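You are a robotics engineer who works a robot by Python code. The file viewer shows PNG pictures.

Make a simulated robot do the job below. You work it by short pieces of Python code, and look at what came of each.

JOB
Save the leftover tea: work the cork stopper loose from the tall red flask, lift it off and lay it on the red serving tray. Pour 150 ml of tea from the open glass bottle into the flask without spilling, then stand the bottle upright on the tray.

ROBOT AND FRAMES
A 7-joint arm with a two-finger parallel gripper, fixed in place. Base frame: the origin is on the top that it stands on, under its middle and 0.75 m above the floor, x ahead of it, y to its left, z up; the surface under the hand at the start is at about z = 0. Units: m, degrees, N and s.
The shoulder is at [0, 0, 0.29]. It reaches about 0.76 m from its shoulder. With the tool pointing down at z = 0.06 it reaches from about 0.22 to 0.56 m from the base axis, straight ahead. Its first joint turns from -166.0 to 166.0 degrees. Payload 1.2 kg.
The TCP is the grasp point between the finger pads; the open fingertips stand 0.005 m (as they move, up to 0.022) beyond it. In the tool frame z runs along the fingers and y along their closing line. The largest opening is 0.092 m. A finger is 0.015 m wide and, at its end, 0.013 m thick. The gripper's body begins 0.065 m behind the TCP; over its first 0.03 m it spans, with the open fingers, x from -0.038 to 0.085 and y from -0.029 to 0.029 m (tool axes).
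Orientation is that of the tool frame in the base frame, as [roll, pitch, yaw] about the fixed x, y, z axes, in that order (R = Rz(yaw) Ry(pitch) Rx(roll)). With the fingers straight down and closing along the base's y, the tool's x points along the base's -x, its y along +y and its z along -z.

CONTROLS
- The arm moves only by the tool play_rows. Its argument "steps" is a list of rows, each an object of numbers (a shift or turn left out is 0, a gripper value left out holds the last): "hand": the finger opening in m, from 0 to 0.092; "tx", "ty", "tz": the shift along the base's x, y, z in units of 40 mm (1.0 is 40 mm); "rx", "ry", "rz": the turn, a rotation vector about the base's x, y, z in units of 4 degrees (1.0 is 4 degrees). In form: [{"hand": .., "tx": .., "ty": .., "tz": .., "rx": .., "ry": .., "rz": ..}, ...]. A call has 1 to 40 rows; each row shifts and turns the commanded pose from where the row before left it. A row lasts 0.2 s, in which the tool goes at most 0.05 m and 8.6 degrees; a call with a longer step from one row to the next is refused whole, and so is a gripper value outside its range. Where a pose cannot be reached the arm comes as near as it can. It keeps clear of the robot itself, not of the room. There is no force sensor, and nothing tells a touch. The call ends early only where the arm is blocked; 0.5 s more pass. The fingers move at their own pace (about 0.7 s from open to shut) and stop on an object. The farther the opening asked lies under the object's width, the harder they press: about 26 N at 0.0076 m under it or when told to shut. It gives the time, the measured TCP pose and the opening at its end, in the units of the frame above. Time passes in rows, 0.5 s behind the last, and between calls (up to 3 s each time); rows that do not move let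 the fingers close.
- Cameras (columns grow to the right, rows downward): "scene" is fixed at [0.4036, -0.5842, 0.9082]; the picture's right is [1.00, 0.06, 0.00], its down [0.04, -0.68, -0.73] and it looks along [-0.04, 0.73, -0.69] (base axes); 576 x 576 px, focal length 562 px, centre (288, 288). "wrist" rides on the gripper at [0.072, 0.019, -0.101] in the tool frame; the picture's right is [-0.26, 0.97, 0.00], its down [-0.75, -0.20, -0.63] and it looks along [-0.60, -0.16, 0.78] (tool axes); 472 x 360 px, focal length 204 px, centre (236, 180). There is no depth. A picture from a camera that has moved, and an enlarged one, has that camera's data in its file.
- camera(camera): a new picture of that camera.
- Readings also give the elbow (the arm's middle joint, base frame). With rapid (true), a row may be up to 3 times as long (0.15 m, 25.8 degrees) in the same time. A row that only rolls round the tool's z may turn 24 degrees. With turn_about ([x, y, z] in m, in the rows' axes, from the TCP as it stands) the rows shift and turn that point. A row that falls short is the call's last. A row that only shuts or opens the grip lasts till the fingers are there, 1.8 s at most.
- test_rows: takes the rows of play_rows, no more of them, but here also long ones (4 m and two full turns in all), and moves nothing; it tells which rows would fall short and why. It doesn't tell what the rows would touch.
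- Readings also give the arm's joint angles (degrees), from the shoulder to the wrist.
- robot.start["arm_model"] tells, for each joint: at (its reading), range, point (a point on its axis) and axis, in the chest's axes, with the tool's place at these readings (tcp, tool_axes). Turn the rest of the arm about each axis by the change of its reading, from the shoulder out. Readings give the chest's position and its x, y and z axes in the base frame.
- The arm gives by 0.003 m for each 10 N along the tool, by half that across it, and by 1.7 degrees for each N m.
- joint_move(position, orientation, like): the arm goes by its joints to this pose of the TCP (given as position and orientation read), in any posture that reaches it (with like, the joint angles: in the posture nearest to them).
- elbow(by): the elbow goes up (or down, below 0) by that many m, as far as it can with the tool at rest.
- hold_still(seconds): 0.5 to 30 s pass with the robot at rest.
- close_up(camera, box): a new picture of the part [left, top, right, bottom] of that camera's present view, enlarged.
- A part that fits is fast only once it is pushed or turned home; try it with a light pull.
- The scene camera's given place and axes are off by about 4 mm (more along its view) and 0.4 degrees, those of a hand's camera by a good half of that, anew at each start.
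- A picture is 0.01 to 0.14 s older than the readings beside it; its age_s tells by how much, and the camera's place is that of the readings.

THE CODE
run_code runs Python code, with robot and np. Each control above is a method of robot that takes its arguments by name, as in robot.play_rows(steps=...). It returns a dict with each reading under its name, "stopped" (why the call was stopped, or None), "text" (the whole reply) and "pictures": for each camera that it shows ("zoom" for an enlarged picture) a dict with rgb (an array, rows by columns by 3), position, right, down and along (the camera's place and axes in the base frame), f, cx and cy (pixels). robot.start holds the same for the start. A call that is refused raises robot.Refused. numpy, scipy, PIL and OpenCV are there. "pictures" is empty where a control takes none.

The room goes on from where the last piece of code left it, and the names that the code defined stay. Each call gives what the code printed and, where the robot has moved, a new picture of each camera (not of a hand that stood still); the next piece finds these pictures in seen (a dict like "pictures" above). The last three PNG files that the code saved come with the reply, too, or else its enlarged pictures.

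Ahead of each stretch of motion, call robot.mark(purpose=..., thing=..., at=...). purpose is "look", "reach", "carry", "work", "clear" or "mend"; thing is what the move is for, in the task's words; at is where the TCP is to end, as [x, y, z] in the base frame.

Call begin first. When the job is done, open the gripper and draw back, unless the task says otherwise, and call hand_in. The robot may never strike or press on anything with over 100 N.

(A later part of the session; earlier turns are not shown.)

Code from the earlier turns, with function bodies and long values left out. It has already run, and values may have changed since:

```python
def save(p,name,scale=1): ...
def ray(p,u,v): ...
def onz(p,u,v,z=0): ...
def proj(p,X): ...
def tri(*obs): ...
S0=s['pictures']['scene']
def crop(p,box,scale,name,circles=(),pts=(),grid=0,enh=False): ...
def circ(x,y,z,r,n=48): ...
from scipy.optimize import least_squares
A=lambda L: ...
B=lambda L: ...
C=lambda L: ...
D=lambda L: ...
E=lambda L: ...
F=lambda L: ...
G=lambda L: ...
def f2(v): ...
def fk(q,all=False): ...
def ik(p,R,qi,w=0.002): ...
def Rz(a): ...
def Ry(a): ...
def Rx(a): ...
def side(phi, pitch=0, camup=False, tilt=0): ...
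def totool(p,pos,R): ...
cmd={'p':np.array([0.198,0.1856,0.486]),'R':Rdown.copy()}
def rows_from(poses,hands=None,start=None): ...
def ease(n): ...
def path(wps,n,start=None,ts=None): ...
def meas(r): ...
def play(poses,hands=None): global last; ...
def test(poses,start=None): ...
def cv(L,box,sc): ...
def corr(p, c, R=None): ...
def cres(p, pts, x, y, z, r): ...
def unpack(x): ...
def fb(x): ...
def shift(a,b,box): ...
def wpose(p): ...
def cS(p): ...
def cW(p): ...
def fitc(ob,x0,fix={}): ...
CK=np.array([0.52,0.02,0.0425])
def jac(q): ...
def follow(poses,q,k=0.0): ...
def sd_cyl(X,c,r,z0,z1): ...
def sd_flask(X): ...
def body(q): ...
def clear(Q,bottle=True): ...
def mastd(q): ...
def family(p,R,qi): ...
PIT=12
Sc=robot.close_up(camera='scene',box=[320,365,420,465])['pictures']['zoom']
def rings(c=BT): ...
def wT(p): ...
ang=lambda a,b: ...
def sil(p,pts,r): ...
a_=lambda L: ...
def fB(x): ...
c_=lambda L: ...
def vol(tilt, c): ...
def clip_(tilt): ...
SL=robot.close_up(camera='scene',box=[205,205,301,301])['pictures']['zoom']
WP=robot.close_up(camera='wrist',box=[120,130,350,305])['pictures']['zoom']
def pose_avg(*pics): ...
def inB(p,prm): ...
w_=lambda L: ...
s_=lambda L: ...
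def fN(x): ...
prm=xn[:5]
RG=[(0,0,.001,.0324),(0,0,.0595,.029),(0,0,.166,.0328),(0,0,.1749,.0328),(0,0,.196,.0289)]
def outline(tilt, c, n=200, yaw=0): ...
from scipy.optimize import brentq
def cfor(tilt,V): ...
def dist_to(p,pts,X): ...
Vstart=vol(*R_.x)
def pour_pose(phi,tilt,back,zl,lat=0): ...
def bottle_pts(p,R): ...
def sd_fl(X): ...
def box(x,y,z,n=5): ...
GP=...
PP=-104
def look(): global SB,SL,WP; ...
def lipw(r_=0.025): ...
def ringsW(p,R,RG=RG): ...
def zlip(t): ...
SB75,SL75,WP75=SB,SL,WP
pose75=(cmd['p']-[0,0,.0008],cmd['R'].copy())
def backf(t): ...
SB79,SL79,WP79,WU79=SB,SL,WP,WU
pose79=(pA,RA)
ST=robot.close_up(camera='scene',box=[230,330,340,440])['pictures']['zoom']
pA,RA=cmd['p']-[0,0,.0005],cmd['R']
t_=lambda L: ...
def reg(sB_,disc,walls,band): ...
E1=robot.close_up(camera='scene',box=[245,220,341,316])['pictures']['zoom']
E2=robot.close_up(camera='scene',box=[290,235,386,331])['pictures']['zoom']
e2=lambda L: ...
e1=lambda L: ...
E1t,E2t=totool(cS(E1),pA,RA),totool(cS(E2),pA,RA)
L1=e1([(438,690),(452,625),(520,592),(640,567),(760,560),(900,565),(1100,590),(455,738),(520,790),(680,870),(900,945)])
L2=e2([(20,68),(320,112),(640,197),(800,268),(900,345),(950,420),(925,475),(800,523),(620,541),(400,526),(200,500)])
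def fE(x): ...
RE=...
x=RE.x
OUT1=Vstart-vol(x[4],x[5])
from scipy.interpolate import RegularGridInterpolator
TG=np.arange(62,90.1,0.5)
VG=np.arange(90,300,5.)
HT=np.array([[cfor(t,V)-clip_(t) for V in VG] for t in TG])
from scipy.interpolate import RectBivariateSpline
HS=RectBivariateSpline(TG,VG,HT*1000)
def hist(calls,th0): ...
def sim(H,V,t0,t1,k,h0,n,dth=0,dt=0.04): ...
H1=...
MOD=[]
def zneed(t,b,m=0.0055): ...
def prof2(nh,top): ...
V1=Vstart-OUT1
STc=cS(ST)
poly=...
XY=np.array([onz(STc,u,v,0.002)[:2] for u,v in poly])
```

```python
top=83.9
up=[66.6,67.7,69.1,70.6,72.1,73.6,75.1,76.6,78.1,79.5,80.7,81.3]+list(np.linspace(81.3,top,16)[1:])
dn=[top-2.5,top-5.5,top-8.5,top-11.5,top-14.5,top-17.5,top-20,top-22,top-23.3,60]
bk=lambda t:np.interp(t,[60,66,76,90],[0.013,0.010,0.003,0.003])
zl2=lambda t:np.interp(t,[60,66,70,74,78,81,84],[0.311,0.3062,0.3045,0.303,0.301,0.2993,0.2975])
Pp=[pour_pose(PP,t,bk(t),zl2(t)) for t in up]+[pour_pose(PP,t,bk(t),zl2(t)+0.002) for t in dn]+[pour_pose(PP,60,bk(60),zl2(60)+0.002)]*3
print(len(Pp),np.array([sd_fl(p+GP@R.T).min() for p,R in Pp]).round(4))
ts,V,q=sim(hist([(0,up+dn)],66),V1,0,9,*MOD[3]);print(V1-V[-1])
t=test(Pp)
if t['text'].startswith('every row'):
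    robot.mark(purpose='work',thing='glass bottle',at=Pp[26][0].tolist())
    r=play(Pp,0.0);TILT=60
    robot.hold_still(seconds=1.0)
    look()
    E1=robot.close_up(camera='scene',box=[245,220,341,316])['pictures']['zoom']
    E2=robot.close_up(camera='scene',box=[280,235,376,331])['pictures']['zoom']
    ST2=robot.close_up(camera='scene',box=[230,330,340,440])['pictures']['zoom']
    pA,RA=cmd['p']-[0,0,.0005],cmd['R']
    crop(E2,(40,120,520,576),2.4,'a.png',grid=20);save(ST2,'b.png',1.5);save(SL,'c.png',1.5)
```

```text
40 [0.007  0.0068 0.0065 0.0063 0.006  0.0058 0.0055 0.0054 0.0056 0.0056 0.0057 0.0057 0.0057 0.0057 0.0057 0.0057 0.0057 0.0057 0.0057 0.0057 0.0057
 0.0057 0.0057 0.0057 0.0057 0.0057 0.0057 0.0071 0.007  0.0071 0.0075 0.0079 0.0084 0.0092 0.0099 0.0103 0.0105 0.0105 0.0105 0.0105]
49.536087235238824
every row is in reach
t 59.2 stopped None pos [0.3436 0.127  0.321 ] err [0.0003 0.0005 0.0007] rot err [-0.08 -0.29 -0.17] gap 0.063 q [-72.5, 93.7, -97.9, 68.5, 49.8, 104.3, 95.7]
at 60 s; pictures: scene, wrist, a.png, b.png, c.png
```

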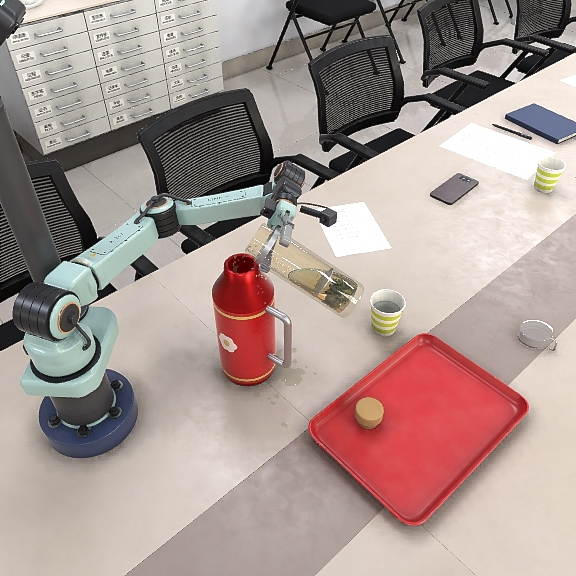

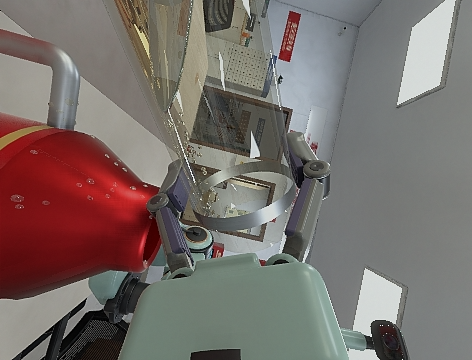

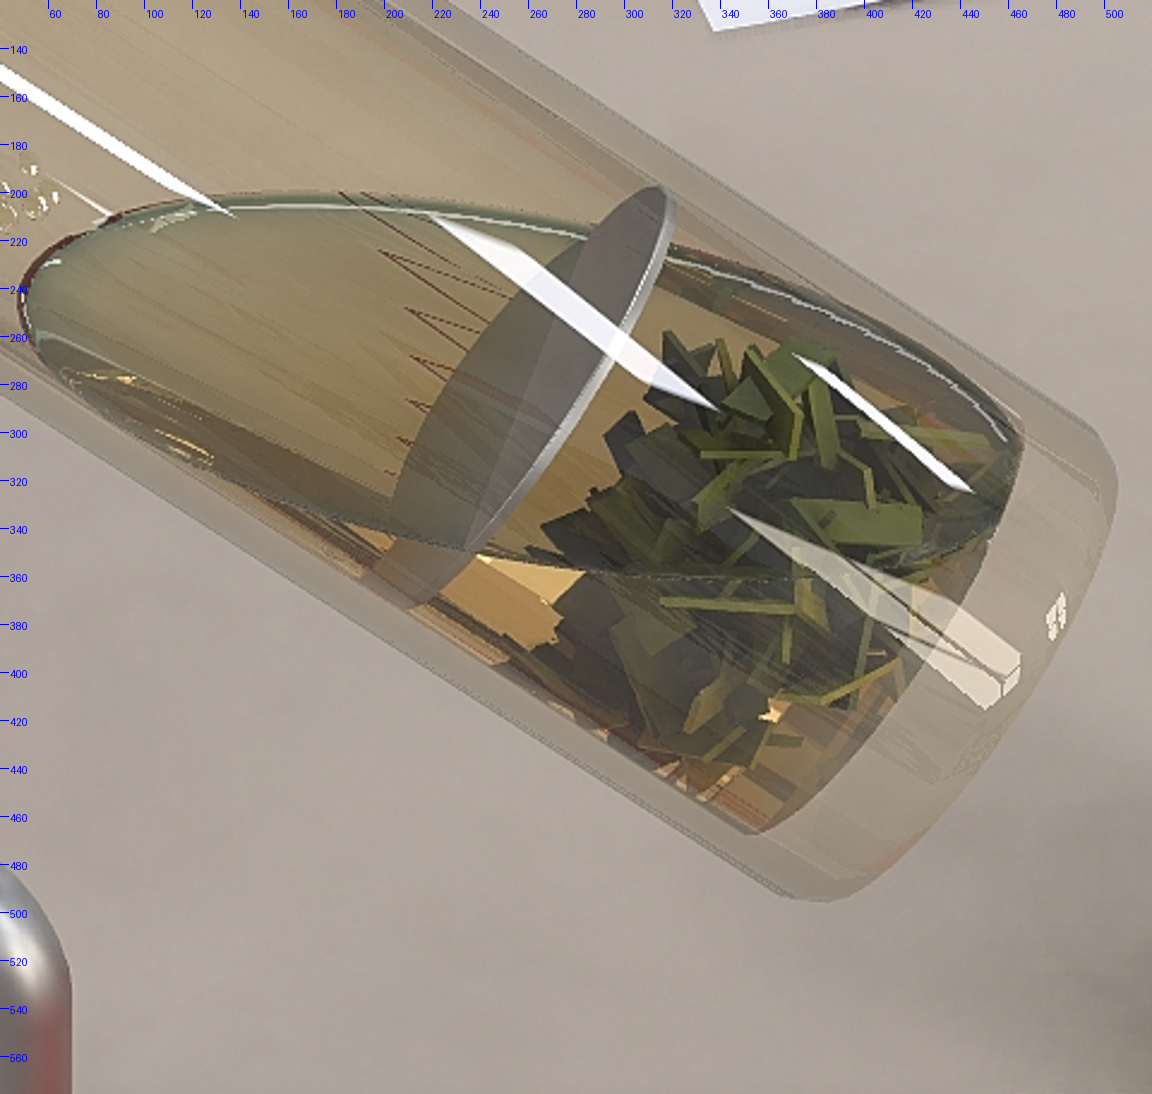

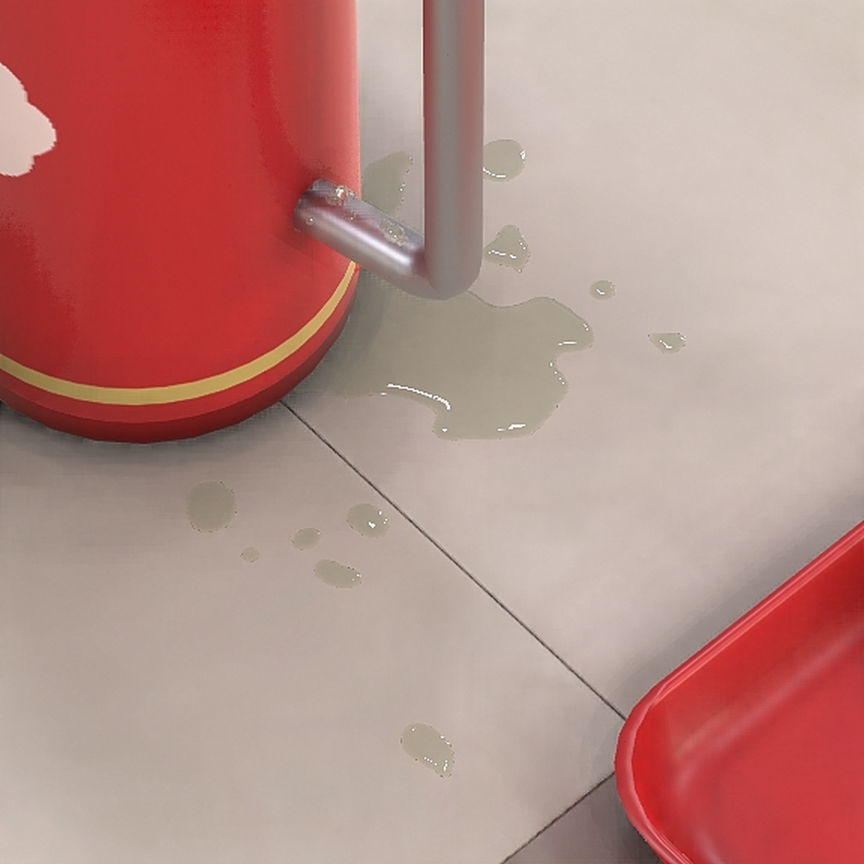

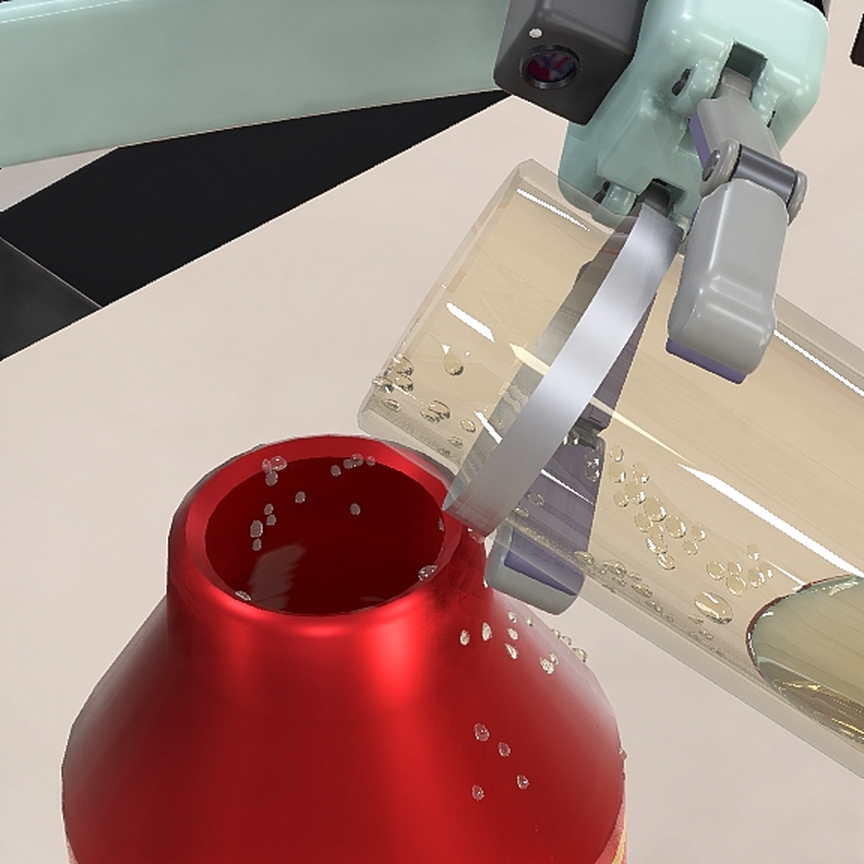

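```python
e2=lambda L:cv(L,(40,120),2.4);e1=lambda L:cv(L,(0,0),1.5)
E1t,E2t=totool(cS(SL),pA,RA),totool(cS(E2),pA,RA)
L2=e2([(18,300),(45,252),(120,213),(250,193),(400,196),(560,220),(760,266),(900,325),(990,390),(40,358),(130,428),(270,495),(400,535),(560,566),(720,580),(860,572)])
def fE(x):
    pr=prm+np.r_[0,x[0],x[1],x[2],x[3]];a,b=inB(E1t,pr),inB(E2t,pr);O=outline(x[4],x[5])
    return np.r_[dist_to(b,L2,O),cres(b,e2([(668,200),(645,285),(590,385),(520,480)]),0,0,.0603,.029),cres(b,e2([(676,225),(640,320),(575,430),(490,532)]),0,0,.0585,.029),
      sil(b,e2([(470,12),(780,218),(1080,417),(20,408),(400,652),(760,882)]),.0324)/3e-4,
      cres(a,e1([(645,210),(600,292),(540,385),(485,460)]),0,0,.1749,.0328),cres(a,e1([(672,265),(620,355),(560,445),(510,515)]),0,0,.166,.0328),x[3]/.01]
RE=least_squares(fE,[-.002,-.0007,.004,0,60.5,cfor(60.5,139)],x_scale=[.001,.001,.001,.001,1,.001],diff_step=1e-3,loss='soft_l1');x=RE.x
print(x,np.std(RE.fun),'V',vol(x[4],x[5]),'out',Vstart-vol(x[4],x[5]))
crop(inB(E2t,prm+np.r_[0,x[:4]]),(40,120,520,576),2.4,'a.png',circles=RG+[outline(x[4],x[5])[::10]])
crop(inB(wT(WP),prm),(40,0,440,300),3,'c.png',circles=RG)
```

```text
[-0.0016 -0.0013  0.0061 -0.008  60.73    0.03  ] 1.5706144160397075 V 135.48797297312524 out 157.19134707358666
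at 60 s; pictures: a.png, c.png
```

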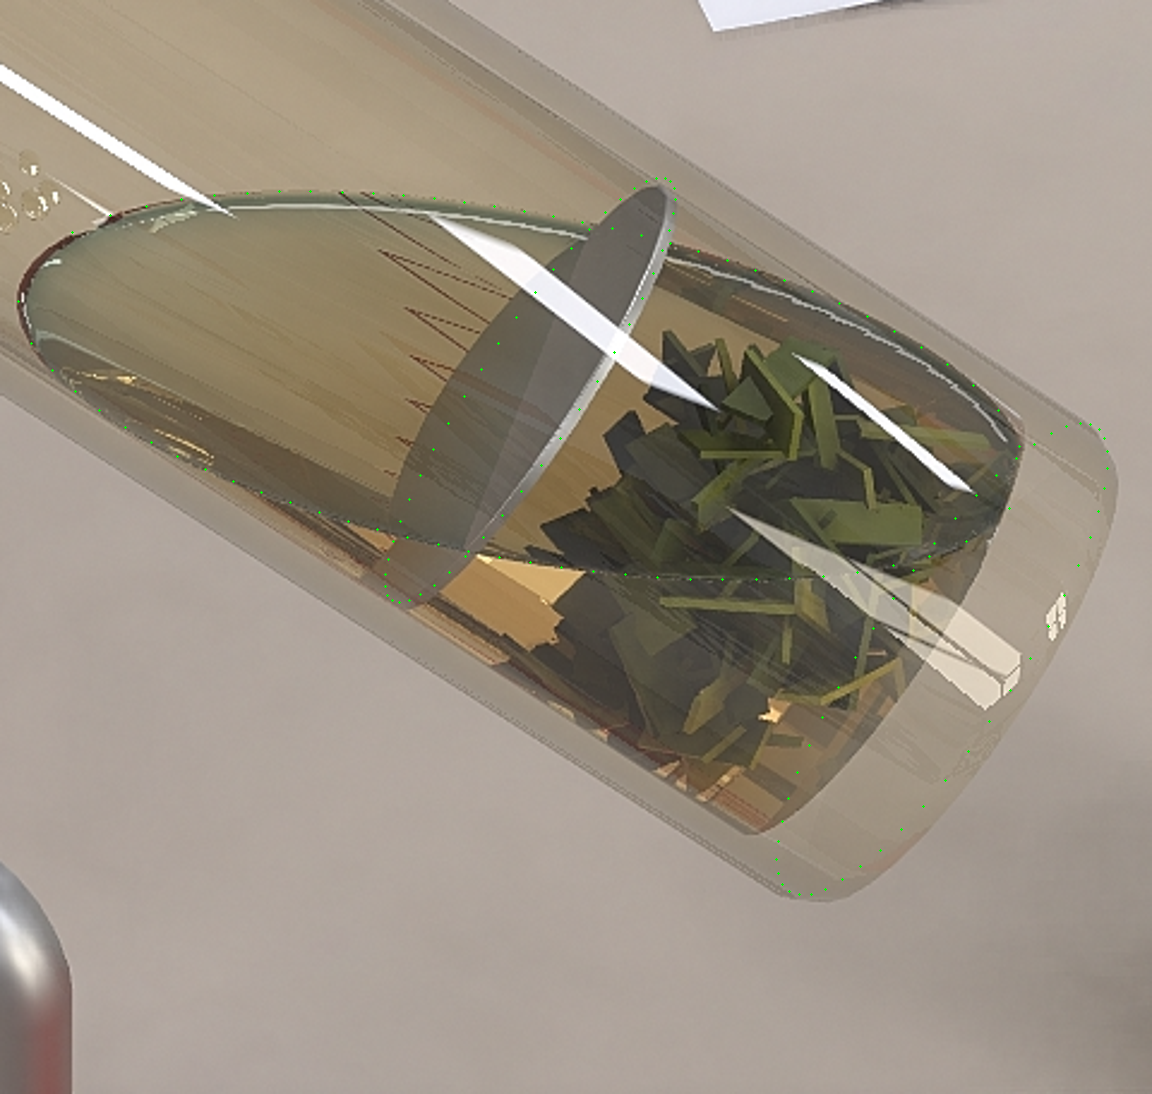

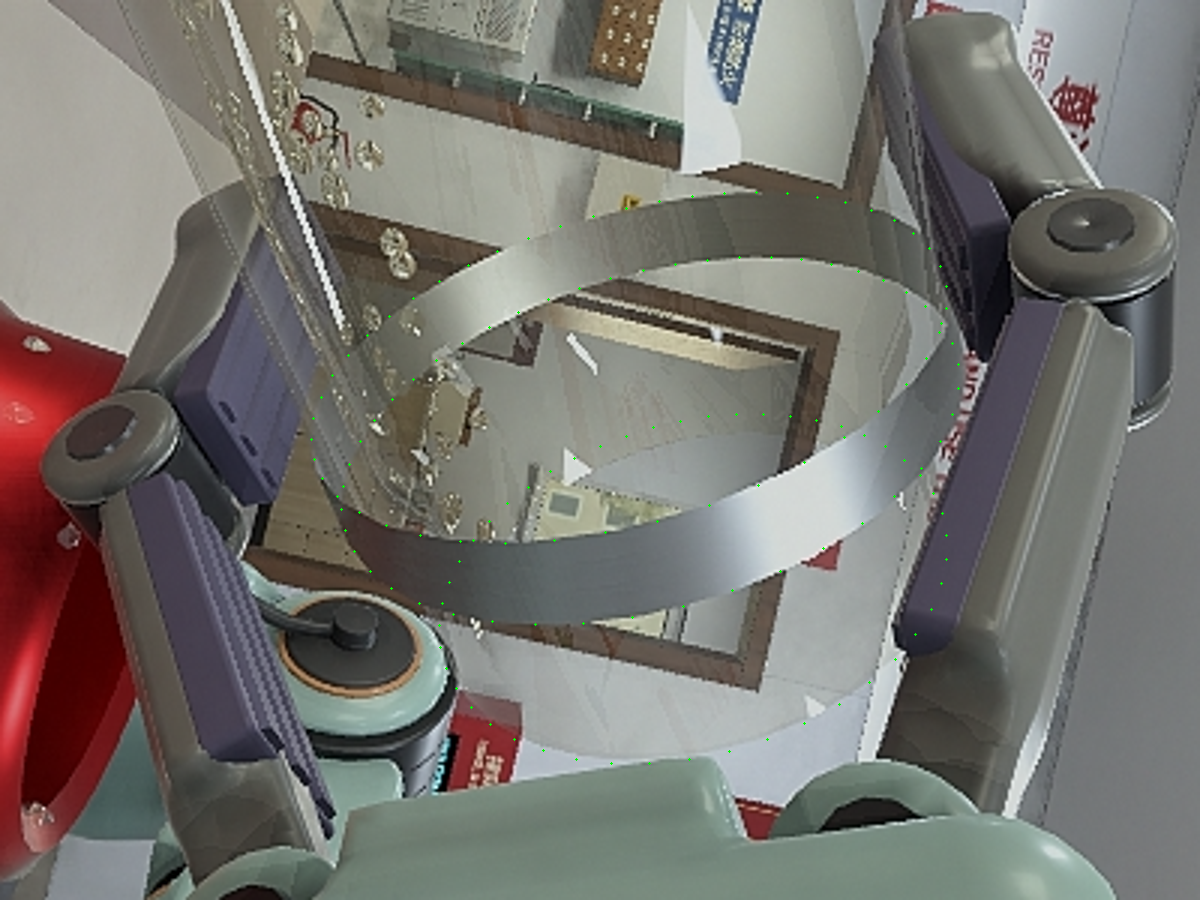

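```python
print('cork head',fitc([(cS(Sc),[(201,270),(225,207),(280,186),(335,203),(367,265)])],[.52,.02,.04,.0257],{1:0.0200}),'plug',fitc([(cS(Sc),[(218,330),(240,357),(280,368),(315,357)])],[.52,.02,.004,.02],{1:0.0200}))
BP=np.array([0.585,-0.065]);ZT=0.0035;GH=0.1568;PF=0
def by_foot(F,phi,tilt):
    Rb=Rz(phi)@Rx(tilt);return np.array(F)+Rb@np.array([0,0,GH]),side(phi,PIT,False,tilt)
def foot_at(tilt,gap,dy=0):return by_foot([BP[0],BP[1]+dy,ZT+gap+0.0325*np.sin(np.radians(tilt))],PF,tilt)
qn=np.array(last['joint angles'])
wp=[([0.41,0.125,0.35],side(-92,PIT,False,58)),([0.52,0.085,0.385],side(-52,PIT,False,54)),([0.565,-0.075,0.345],side(-14,PIT,False,52)),foot_at(47,0.075,0.012),foot_at(36,0.016,0.002),foot_at(16,0.008),foot_at(0,0.006)]
Pt=path(wp,40)
rw=rows_from(Pt);print(max(np.linalg.norm([x['tx'],x['ty'],x['tz']]) for x in rw),max(np.linalg.norm([x['rx'],x['ry'],x['rz']]) for x in rw))
for k in(0,0.1,0.4):
    Q=follow(Pt,qn,k);c=clear(Q,False);print(k,c[:,0].round(3),c.min(0));print(Q[5::5].round(0),Q[-1].round(0))
print('bottle',np.array([[sd_fl(bottle_pts(*x)).min(),sd_cyl(bottle_pts(*x),CK[:2],.027,0,.045).min(),bottle_pts(*x)[:,2].min()] for x in Pt]).T.round(3))
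test(Pt)
```

```text
cork head (array([0.5184, 0.02  , 0.041 , 0.0266]), np.float64(0.7627390422600834)) plug (array([0.5182, 0.02  , 0.0067, 0.0189]), np.float64(0.09676170440077178))
1.081539284292369 1.6320625278374303
0 [0.003 0.008 0.015 0.025 0.037 0.051 0.064 0.077 0.085 0.089 0.094 0.1   0.102 0.104 0.103 0.097 0.09  0.087 0.095 0.113 0.132 0.138 0.124 0.109
 0.101 0.095 0.082 0.072 0.063 0.056 0.051 0.048 0.046 0.046 0.044 0.041 0.037 0.035 0.033 0.033] [0.0034 9.     0.2256 0.0927]
[[-68.  87. -92.  59.  52.  96.  94.]
 [-66.  71. -69.  61.  56.  63.  95.]
 [-65.  48. -56.  89.  37.  15. 102.]
 [-34.  40. -61. 106. -21. -39.  73.]
 [ -1.  72. -59.  82. -62. -59.  45.]
 [-14.  72. -57.  93. -42. -61.  35.]
 [-23.  69. -53.  99. -22. -58.  32.]] [-25.  68. -51.  99. -16. -58.  32.]
0.1 [0.003 0.008 0.015 0.025 0.037 0.051 0.064 0.077 0.088 0.091 0.095 0.099 0.101 0.103 0.101 0.096 0.09  0.087 0.094 0.112 0.132 0.139 0.128 0.116
 0.11  0.106 0.095 0.087 0.081 0.076 0.073 0.072 0.07  0.07  0.067 0.063 0.061 0.059 0.058 0.059] [0.0034 9.     0.2256 0.0927]
[[-69.  86. -91.  62.  43.  94. 103.]
 [-68.  72. -74.  64.  45.  65. 103.]
 [-67.  50. -61.  89.  33.  17. 104.]
 [-33.  40. -60. 106. -21. -39.  73.]
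 [  1.  70. -54.  82. -62. -57.  41.]
 [-10.  68. -50.  93. -43. -58.  27.]
 [-17.  64. -44.  98. -24. -57.  21.]] [-18.  63. -41.  99. -18. -56.  20.]
0.4 [0.003 0.008 0.015 0.025 0.037 0.051 0.064 0.077 0.088 0.091 0.095 0.099 0.102 0.104 0.103 0.097 0.09  0.087 0.096 0.116 0.14  0.148 0.15  0.141
 0.139 0.14  0.135 0.133 0.132 0.131 0.129 0.128 0.124 0.115 0.108 0.102 0.096 0.092 0.09  0.089] [0.0034 9.     0.2256 0.0927]
[[-70.  85. -91.  63.  39.  93. 108.]
 [-67.  72. -73.  64.  48.  64. 101.]
 [-64.  47. -54.  88.  39.  15. 101.]
 [-27.  35. -49. 106. -16. -38.  67.]
 [ 10.  64. -37.  83. -60. -48.  29.]
 [  5.  60. -27.  93. -42. -50.   6.]
 [ -1.  56. -21.  98. -25. -52.  -1.]] [ -1.  56. -17.  99. -19. -52.  -3.]
bottle [[0.023 0.027 0.034 0.043 0.056 0.07  0.085 0.098 0.112 0.128 0.143 0.16  0.173 0.182 0.19  0.196 0.199 0.201 0.201 0.198 0.192 0.194 0.203 0.213
  0.221 0.222 0.225 0.226 0.227 0.226 0.225 0.225 0.225 0.225 0.225 0.225 0.225 0.225 0.225 0.225]
 [0.182 0.183 0.185 0.188 0.192 0.198 0.204 0.21  0.217 0.225 0.234 0.241 0.248 0.252 0.254 0.252 0.243 0.229 0.213 0.197 0.183 0.164 0.138 0.111
  0.091 0.073 0.054 0.052 0.052 0.051 0.05  0.049 0.049 0.049 0.049 0.049 0.049 0.049 0.048 0.048]
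 [0.214 0.216 0.219 0.223 0.228 0.233 0.237 0.241 0.246 0.251 0.255 0.259 0.263 0.265 0.265 0.264 0.26  0.254 0.245 0.235 0.224 0.205 0.173 0.135
  0.099 0.067 0.031 0.017 0.014 0.012 0.012 0.012 0.011 0.011 0.01  0.01  0.01  0.01  0.01  0.01 ]]
every row is in reach
at 60 s; pictures: scene, wrist
```

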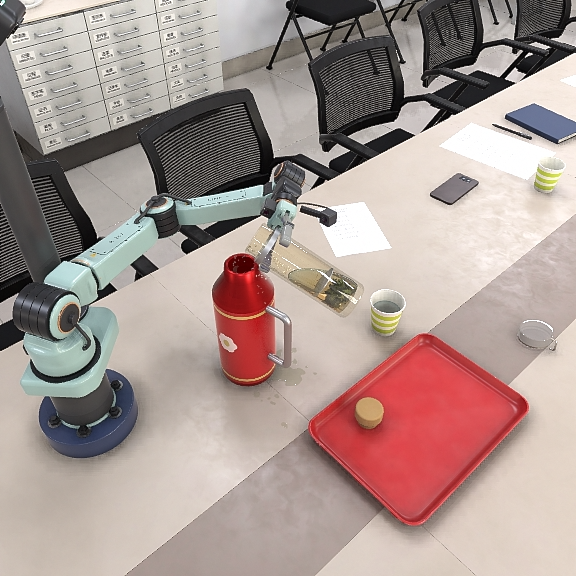

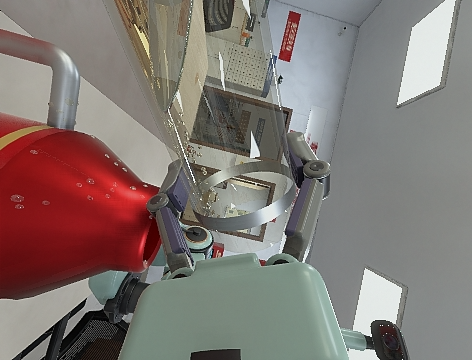

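```python
PF=12;BP=np.array([0.585,-0.07])
wp=[([0.41,0.125,0.35],side(-92,PIT,False,58)),([0.52,0.085,0.385],side(-52,PIT,False,54)),([0.57,-0.06,0.355],side(-12,PIT,False,52)),([0.59,-0.15,0.28],side(6,PIT,False,50))]
Pt=path(wp,29)
rw=rows_from(Pt);print(max(np.linalg.norm([x['tx'],x['ty'],x['tz']]) for x in rw),max(np.linalg.norm([x['rx'],x['ry'],x['rz']]) for x in rw))
for k in(0,0.2):
    Q=follow(Pt,qn,k);c=clear(Q,False);print(k,c[:,0].round(3),Q[-1].round(0))
t=test(Pt)
if t['text'].startswith('every row'):
    robot.mark(purpose='carry',thing='glass bottle',at=[BP[0],BP[1],ZT+GH])
    r=play(Pt,0.0);print(r['elbow'])
    WP=robot.close_up(camera='wrist',box=[120,130,350,305])['pictures']['zoom']
    crop(inB(wT(WP),prm),(40,0,440,300),2,'c.png',circles=RG)
```

```text
0.6357069898165338 1.534361140354997
0 [0.004 0.009 0.018 0.031 0.046 0.062 0.075 0.085 0.089 0.095 0.1   0.103 0.103 0.101 0.095 0.09  0.089 0.096 0.108 0.124 0.138 0.146 0.138 0.131
 0.127 0.126 0.127 0.128 0.128] [  2.  62. -58.  77. -71. -48.  45.]
0.2 [0.004 0.009 0.018 0.031 0.046 0.062 0.075 0.089 0.092 0.096 0.1   0.102 0.102 0.101 0.095 0.09  0.089 0.096 0.109 0.127 0.143 0.153 0.152 0.148
 0.147 0.15  0.153 0.157 0.161] [ 11.  55. -37.  79. -65. -37.  35.]
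every row is in reach
t 66.5 stopped None pos [ 0.59   -0.1502  0.2806] err [ 0.     -0.0002  0.0006] rot err [-0.08 -0.19  0.02] gap 0.063 q [1.2, 63.5, -60.5, 77.1, -72.0, -50.1, 46.3]
[0.2644, -0.0309, 0.4047]
at 67 s; pictures: scene, wrist, c.png
```

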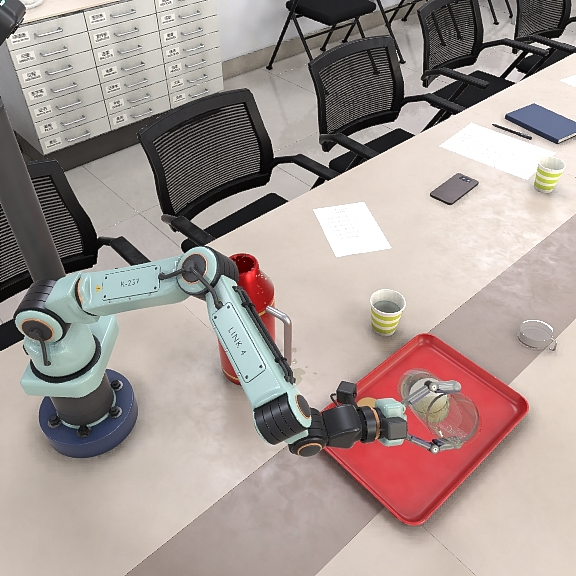

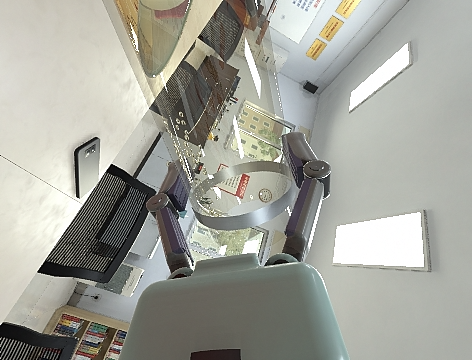

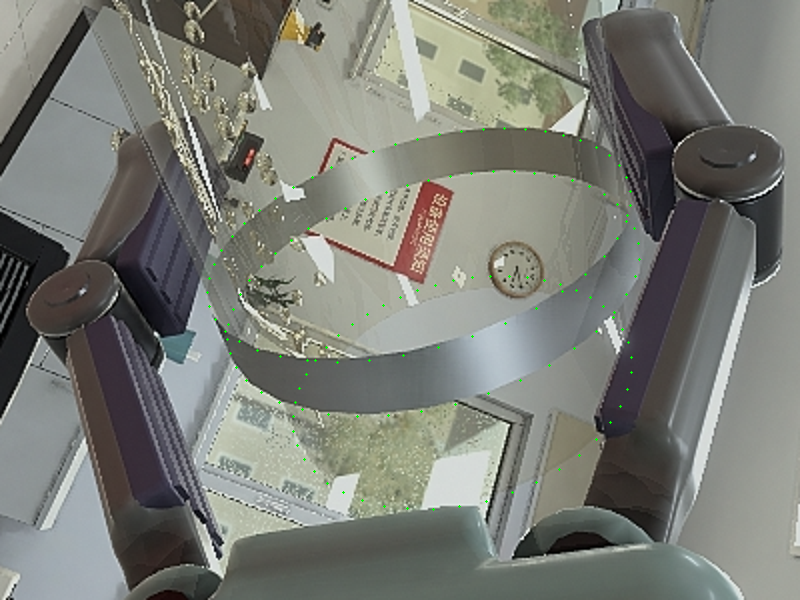

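```python
qn=np.array(last['joint angles'])
wp=[foot_at(44,0.06,0.008),foot_at(35,0.022,0.002),foot_at(18,0.011),foot_at(0,0.008)]
Pd=path(wp,22,ts=[0,.33,.52,.77,1])
rw=rows_from(Pd);print(max(np.linalg.norm([x['tx'],x['ty'],x['tz']]) for x in rw),max(np.linalg.norm([x['rx'],x['ry'],x['rz']]) for x in rw))
Q=follow(Pd,qn,0);c=clear(Q,False);print(c[:,0].round(3),c.min(0),Q[-1].round(0),np.abs(Q[:,4]).max())
print('bottle',np.array([[sd_cyl(bottle_pts(*x),CK[:2],.027,0,.045).min(),bottle_pts(*x)[:,2].min()] for x in Pd]).T.round(3))
t=test(Pd)
if t['text'].startswith('every row') and c[:,0].min()>0.04:
    r=play(Pd,0.0);print(r['elbow'])
    WP=robot.close_up(camera='wrist',box=[120,130,350,305])['pictures']['zoom']
    crop(inB(wT(WP),prm),(40,0,440,300),2,'c.png',circles=RG)
    u,v_=proj(S0,np.r_[BP,0.09])[0]
    SE=robot.close_up(camera='scene',box=[int(u-65),int(v_-65),int(u+65),int(v_+65)])['pictures']['zoom']
    crop(cS(SE),(100,0,476,576),1.8,'a.png',circles=ringsW(cmd['p'],cmd['R']))
```

```text
0.340375566019828 1.1850506078292296
[0.124 0.124 0.124 0.124 0.124 0.125 0.126 0.128 0.127 0.12  0.112 0.102 0.089 0.077 0.065 0.052 0.042 0.034 0.029 0.026 0.025 0.024] [0.0241 9.     0.2526 0.0947] [-19.  76. -64.  92. -52. -64.  11.] 72.063024877541
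bottle [[0.124 0.121 0.116 0.11  0.104 0.097 0.09  0.082 0.074 0.065 0.059 0.058 0.057 0.055 0.054 0.054 0.054 0.054 0.054 0.053 0.053 0.053]
 [0.151 0.146 0.138 0.127 0.114 0.099 0.085 0.07  0.055 0.038 0.026 0.021 0.018 0.016 0.014 0.013 0.013 0.012 0.012 0.012 0.012 0.012]]
every row is in reach
at 67 s; pictures: scene, wrist
```

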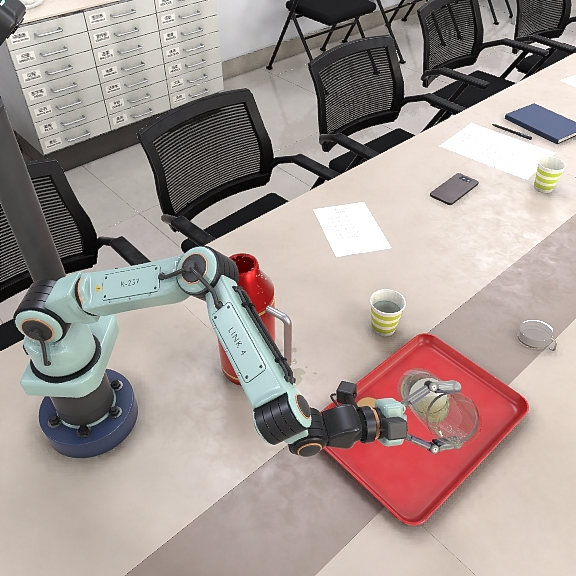

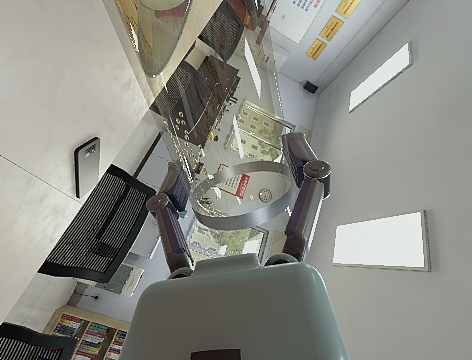

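```python
TC=[onz(cS(S0),*uv,0.024)[:2] for uv in [(424,331),(533,404),(415,530),(305,427)]];print(np.round(TC,3))
def edge_d(b):
    return min(abs((TC[(i+1)%4]-TC[i])[0]*(b-TC[i])[1]-(TC[(i+1)%4]-TC[i])[1]*(b-TC[i])[0])/np.linalg.norm(TC[(i+1)%4]-TC[i]) for i in range(4))
for bp,pf in[((.585,-.07),12),((.60,-.075),12),((.625,-.05),12),((.59,-.09),12),((.59,-.09),25),((.61,-.07),25),((.63,-.05),25),((.61,-.07),0),((.64,-.035),10)]:
    BP=np.array(bp);PF=pf
    wp=[foot_at(44,0.06,0.008),foot_at(35,0.022,0.002),foot_at(18,0.011),foot_at(0,0.008)]
    Pd=path(wp,12,ts=[0,.33,.52,.77,1]);pe,Re=foot_at(0,0)
    Pr=path([(pe-0.06*Re[:,2]+[0,0,.01],Re),(pe-0.09*Re[:,2]+[0,0,.09],Re)],5,start=(pe,Re))
    Q=follow(Pd+Pr,qn,0);c=clear(Q,False);print(bp,pf,'edge',round(edge_d(BP),3),'flask',c[:12,0].min().round(3),c[12:,0].min().round(3),Q[11].round(0),np.abs(Q[:,4]).max().round(0))
```

```text
[[ 0.646  0.237]
 [ 0.828  0.061]
 [ 0.581 -0.19 ]
 [ 0.402 -0.012]]
(0.585, -0.07) 12 edge 0.081 flask 0.025 -0.016 [-19.  76. -63.  92. -53. -64.  10.] 128.0
(0.6, -0.075) 12 edge 0.067 flask 0.025 -0.011 [-17.  76. -63.  88. -48. -62.  16.] 117.0
(0.625, -0.05) 12 edge 0.067 flask 0.019 -0.014 [-19.  76. -60.  83. -36. -58.  25.] 95.0
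(0.59, -0.09) 12 edge 0.064 flask 0.029 -0.001 [-15.  77. -65.  88. -54. -64.  11.] 127.0
(0.59, -0.09) 25 edge 0.064 flask 0.125 0.189 [ 45. 115. -49. -56. -39.  -3.  45.] 72.0
(0.61, -0.07) 25 edge 0.063 flask 0.124 0.183 [  45.   93. -107.  -55.    5.  -14.   94.] 71.0
(0.63, -0.05) 25 edge 0.063 flask 0.124 0.175 [  30.   82. -153.  -47.   35.   -2.  135.] 71.0
(0.61, -0.07) 0 edge 0.063 flask 0.036 0.032 [-22.  70. -51.  92. -15. -53.  34.] 71.0
(0.64, -0.035) 10 edge 0.066 flask 0.015 0.013 [-21.  76. -57.  80. -26. -53.  32.] 71.0
at 67 s; pictures: none, as the robot has not moved
```

```python
for bp,pf in[((.59,-.09),0),((.59,-.09),-8),((.59,-.09),-16),((.585,-.10),-4),((.60,-.08),-4),((.575,-.09),-6)]:
    BP=np.array(bp);PF=pf
    wp=[foot_at(44,0.06,0.008),foot_at(35,0.022,0.002),foot_at(18,0.011),foot_at(0,0.008)]
    Pd=path(wp,16,ts=[0,.33,.52,.77,1]);pe,Re=foot_at(0,0)
    Pr=path([(pe-0.055*Re[:,2]+[0,0,.012],Re),(pe-0.08*Re[:,2]+[0,0,.09],Re)],6,start=(pe,Re))
    Q=follow(Pd+Pr,qn,0);c=clear(Q,False);print(bp,pf,'edge',round(edge_d(BP),3),'flask',c[:16,0].min().round(3),c[16:,0].min().round(3),Q[15].round(0),Q[-1].round(0),np.abs(Q[:,4]).max().round(0),fk(Q[15],True)[2][3])
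```

```text
(0.59, -0.09) 0 edge 0.064 flask 0.045 0.036 [-21.  69. -53.  96. -22. -57.  28.] [-33.  66. -84. 117. -66. -59.   7.] 72.0 [0.2683 0.075  0.3761]
(0.59, -0.09) -8 edge 0.064 flask 0.042 0.039 [-22.  66. -45.  98.  -2. -51.  39.] [-36.  47. -63. 121. -23. -51.  21.] 72.0 [0.2608 0.0847 0.3892]
(0.59, -0.09) -16 edge 0.064 flask 0.033 0.028 [-24.  65. -39.  97.  13. -43.  48.] [-36.  40. -47. 120.   8. -43.  36.] 72.0 [0.2563 0.0941 0.3924]
(0.585, -0.1) -4 edge 0.06 flask 0.05 0.045 [-20.  67. -49.  98. -15. -56.  32.] [-35.  58. -77. 120. -50. -56.  11.] 72.0 [0.2657 0.0747 0.3839]
(0.6, -0.08) -4 edge 0.063 flask 0.039 0.036 [-22.  68. -48.  95.  -9. -52.  36.] [-37.  53. -70. 118. -36. -53.  18.] 72.0 [0.2637 0.0851 0.3807]
(0.575, -0.09) -6 edge 0.067 flask 0.047 0.045 [-22.  65. -46. 102.  -8. -56.  34.] [-37.  49. -70. 124. -37. -54.  13.] 72.0 [0.2591 0.0819 0.3957]
at 67 s; pictures: none, as the robot has not moved
```

```python
BP=np.array([0.58,-0.093]);PF=-5;print(edge_d(BP))
wp=[foot_at(44,0.06,0.012),foot_at(35,0.022,0.003),foot_at(18,0.011),foot_at(0,0.008)]
Pd=path(wp,22,ts=[0,.33,.52,.77,1])
Q=follow(Pd,qn,0);c=clear(Q,False);print(c.min(0),Q[-1].round(0),np.abs(Q[:,4]).max())
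print('bottle',np.array([[sd_cyl(bottle_pts(*x),CK[:2],.027,0,.045).min(),bottle_pts(*x)[:,2].min()] for x in Pd]).T.round(3))
t=test(Pd)
if t['text'].startswith('every row') and c[:,0].min()>0.04:
    robot.mark(purpose='carry',thing='glass bottle',at=[BP[0],BP[1],ZT+GH])
    r=play(Pd,0.0);print(r['elbow'])
    WP=robot.close_up(camera='wrist',box=[120,130,350,305])['pictures']['zoom']
    crop(inB(wT(WP),prm),(40,0,440,300),2,'c.png',circles=RG)
    u,v_=proj(S0,np.r_[BP,0.09])[0];SEbox=[int(u-65),int(v_-65),int(u+65),int(v_+65)]
    SE=robot.close_up(camera='scene',box=SEbox)['pictures']['zoom']
    crop(cS(SE),(100,0,476,576),1.8,'a.png',circles=ringsW(cmd['p'],cmd['R']))
```

```text
0.06791046938961856
[0.0476 9.     0.2673 0.0947] [-22.  66. -47. 100. -11. -56.  33.] 72.06836177399191
bottle [[0.124 0.121 0.117 0.111 0.106 0.1   0.094 0.088 0.082 0.075 0.072 0.073 0.073 0.072 0.071 0.071 0.071 0.071 0.07  0.07  0.07  0.069]
 [0.151 0.146 0.138 0.127 0.114 0.099 0.085 0.07  0.055 0.038 0.026 0.021 0.018 0.016 0.014 0.013 0.013 0.012 0.012 0.012 0.012 0.012]]
every row is in reach
t 71.4 stopped None pos [ 0.5814 -0.0921  0.1676] err [ 0.0014  0.0009 -0.0007] rot err [ 0.41 -0.04 -0.14] gap 0.063 q [-21.3, 65.7, -47.1, 100.0, -10.8, -55.4, 33.1]
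[0.2611, 0.0808, 0.3898]
at 71 s; pictures: scene, wrist, c.png, a.png
```

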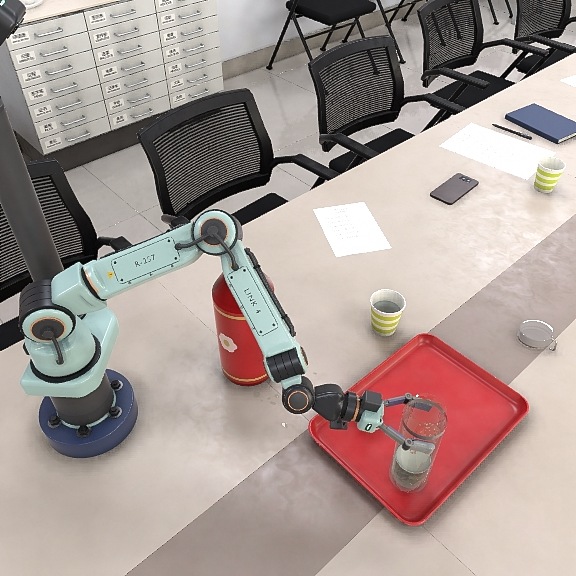

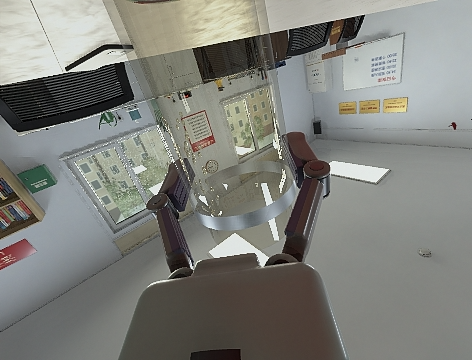

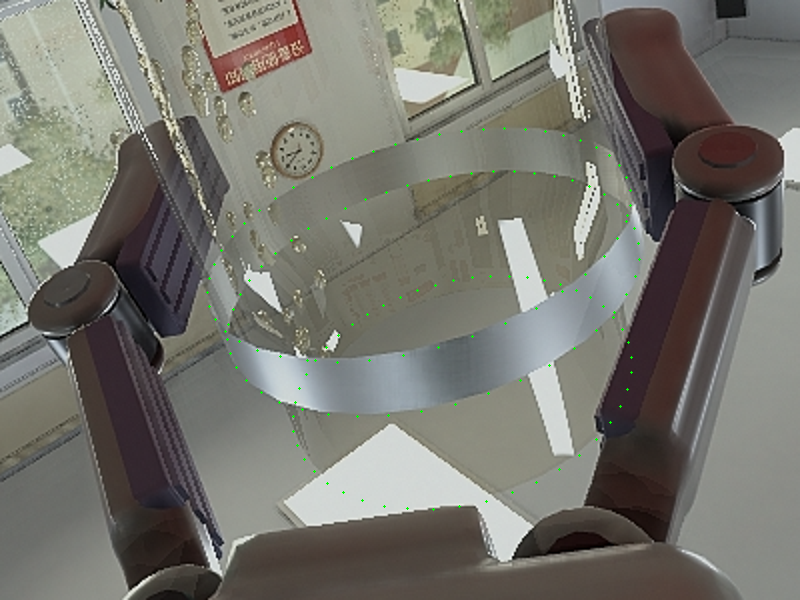

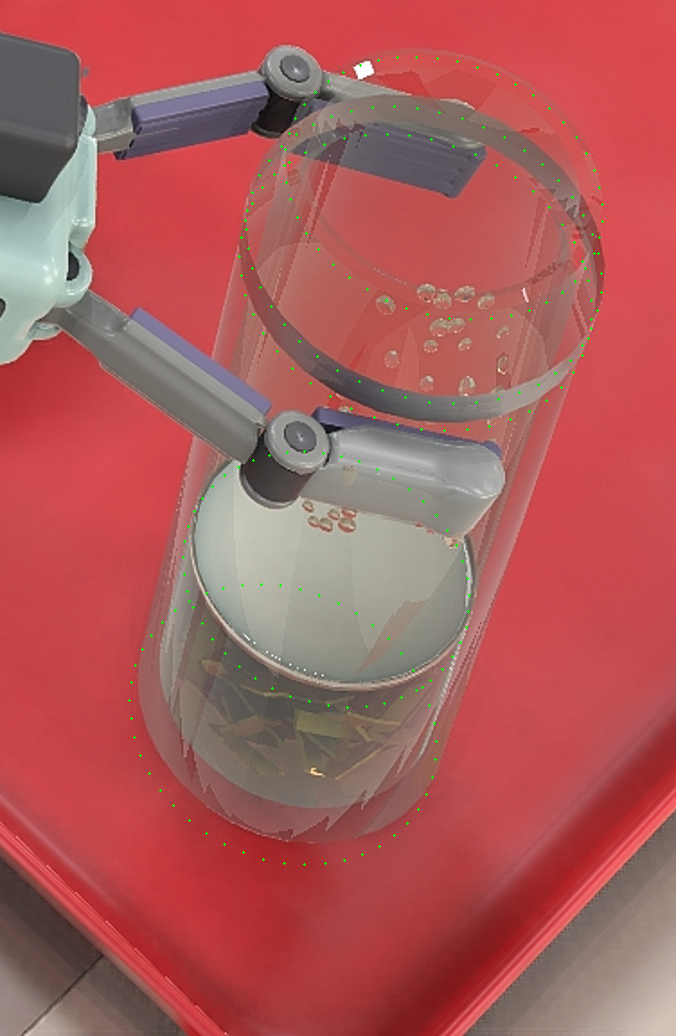

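```python
pe,Re=foot_at(0,-0.001)
r=play(path([(pe,Re)],4),0.0)
WP3=robot.close_up(camera='wrist',box=[120,130,350,305])['pictures']['zoom']
SE2=robot.close_up(camera='scene',box=SEbox)['pictures']['zoom']
print(wpose(WP3)[0]-cmd['p'])
exp=proj(cS(SE),np.r_[BP,0.06]-[0,0,0.009])-proj(cS(SE),np.r_[BP,0.06]);print('expected shift for 9 mm',exp)
print('leaves',shift(SE,SE2,(205,330,350,440)),'finger',shift(SE,SE2,(235,228,290,280)))
crop(inB(wT(WP3),prm),(40,0,440,300),2,'c.png',circles=RG)
crop(cS(SE2),(100,0,476,576),1.8,'a.png')
```

```text
t 72.4 stopped None pos [ 0.5805 -0.0933  0.1624] err [ 0.0005 -0.0003  0.0031] rot err [0. 0. 0.] gap 0.063 q [-20.9, 66.5, -46.1, 99.9, -9.6, -56.1, 33.2]
[ 0.0015 -0.0013  0.0028]
expected shift for 9 mm [[-3.5913 12.4279]]
leaves (array([-5.1139, 10.6192], dtype=float32), 0.9950924498721587) finger (array([-5.3172,  9.8515], dtype=float32), 0.9871833916467467)
at 72 s; pictures: scene, wrist, c.png, a.png
```

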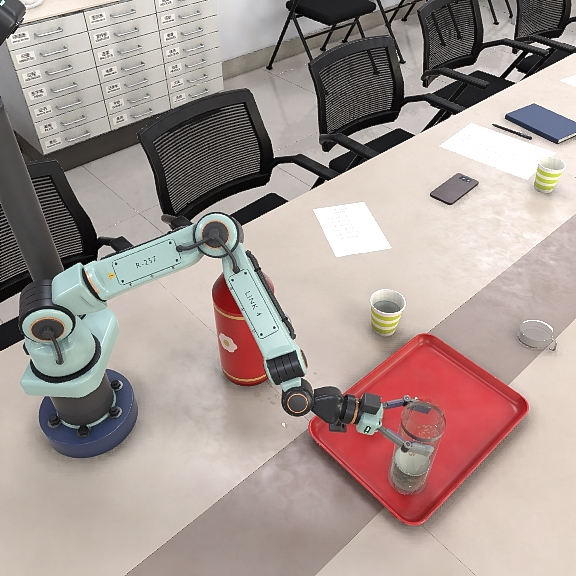

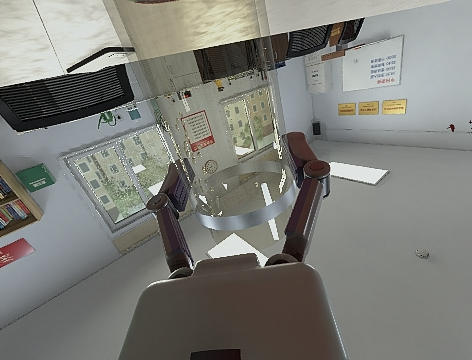

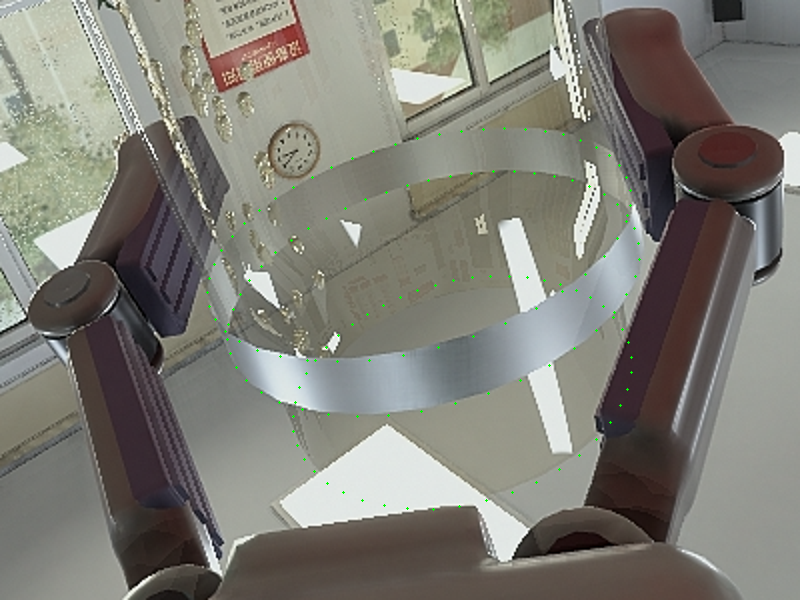

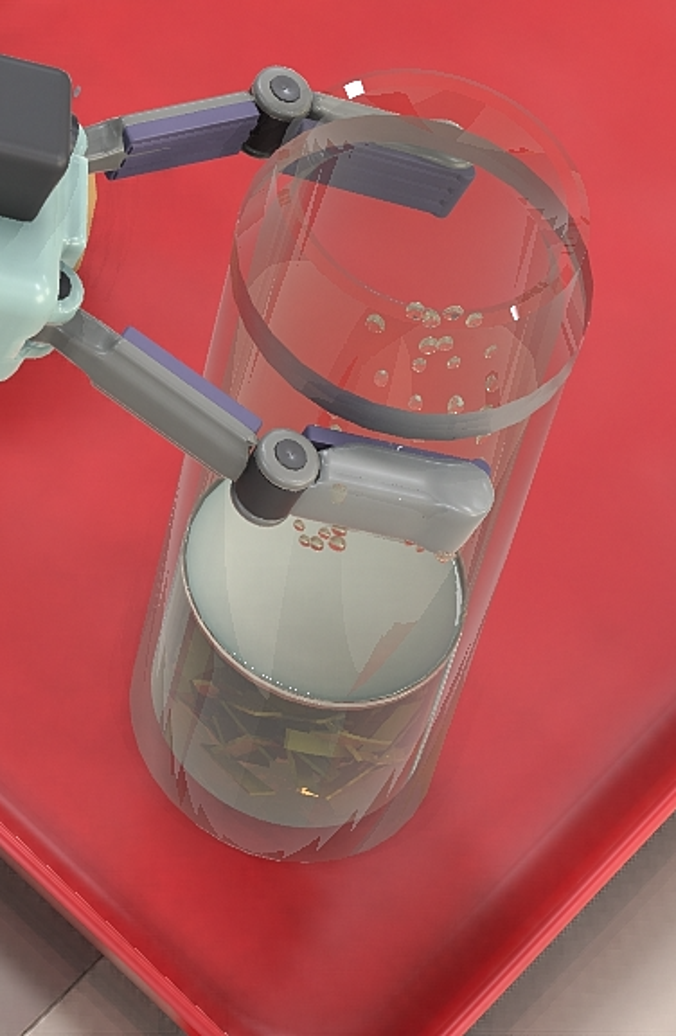

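```python
qn=np.array(last['joint angles'])
Pr=path([(pe-0.055*Re[:,2]+[0,0,.008],Re),(pe-0.085*Re[:,2]+[0,-0.01,.09],Re)],10,start=(pe,Re))
Q=follow(Pr,qn,0);c=clear(Q,False);print(c.min(0),Q[-1].round(0))
t=test(Pr)
if t['text'].startswith('every row') and c[:,0].min()>0.03:
    robot.mark(purpose='clear',thing='glass bottle',at=Pr[-1][0].tolist())
    r=play([(pe,Re)]+Pr,0.092)
    SE3=robot.close_up(camera='scene',box=[330,370,490,530])['pictures']['zoom']
    SF=robot.close_up(camera='scene',box=[170,230,330,390])['pictures']['zoom']
    WE=robot.camera(camera='wrist')['pictures']['wrist']
    u,v_=proj(S0,np.r_[BP,0.05])[0]
    SG=robot.close_up(camera='scene',box=[int(u-48),int(v_-48),int(u+48),int(v_+48)])['pictures']['zoom']
```

```text
[0.0443 9.     0.2643 0.0862] [-35.  55. -75. 123. -49. -56.   9.]
every row is in reach
t 75.6 stopped None pos [ 0.498  -0.0958  0.266 ] err [ 0.0008 -0.     -0.001 ] rot err [0. 0. 0.] gap 0.0913 q [-34.2, 54.0, -74.2, 122.7, -48.2, -55.5, 8.4]
at 76 s; pictures: scene, wrist, 166_zoom.png, 167_zoom.png, 169_zoom.png
```

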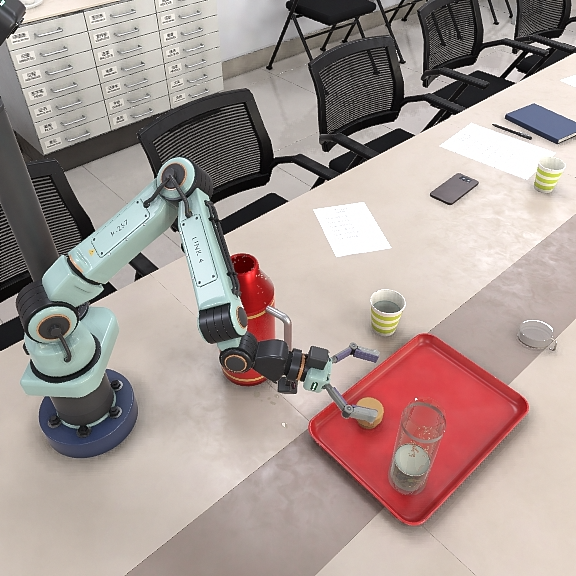

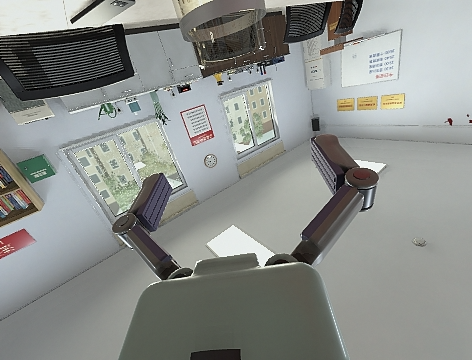

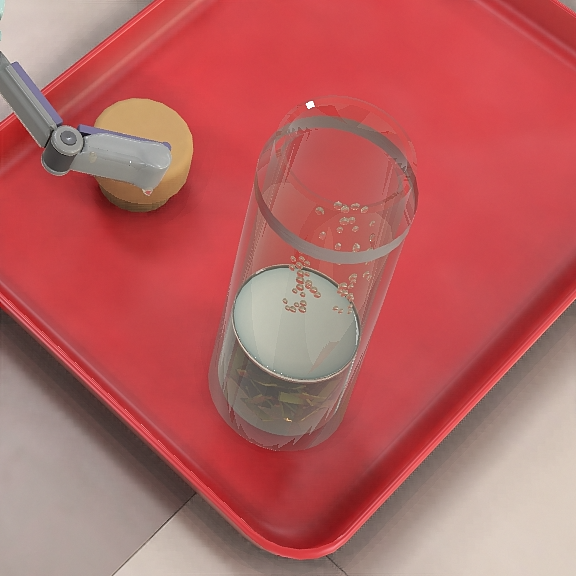

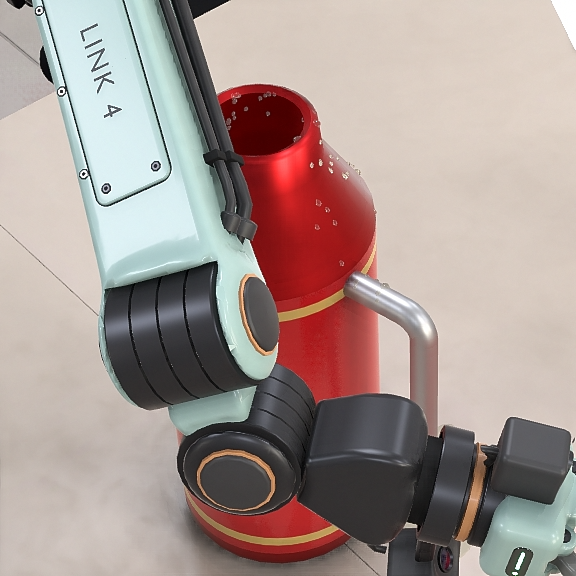

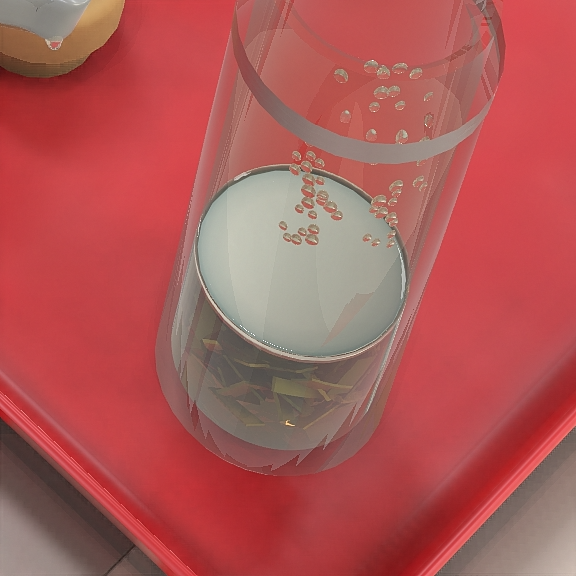

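Request:
hand_in()

```text
Handed in.
```

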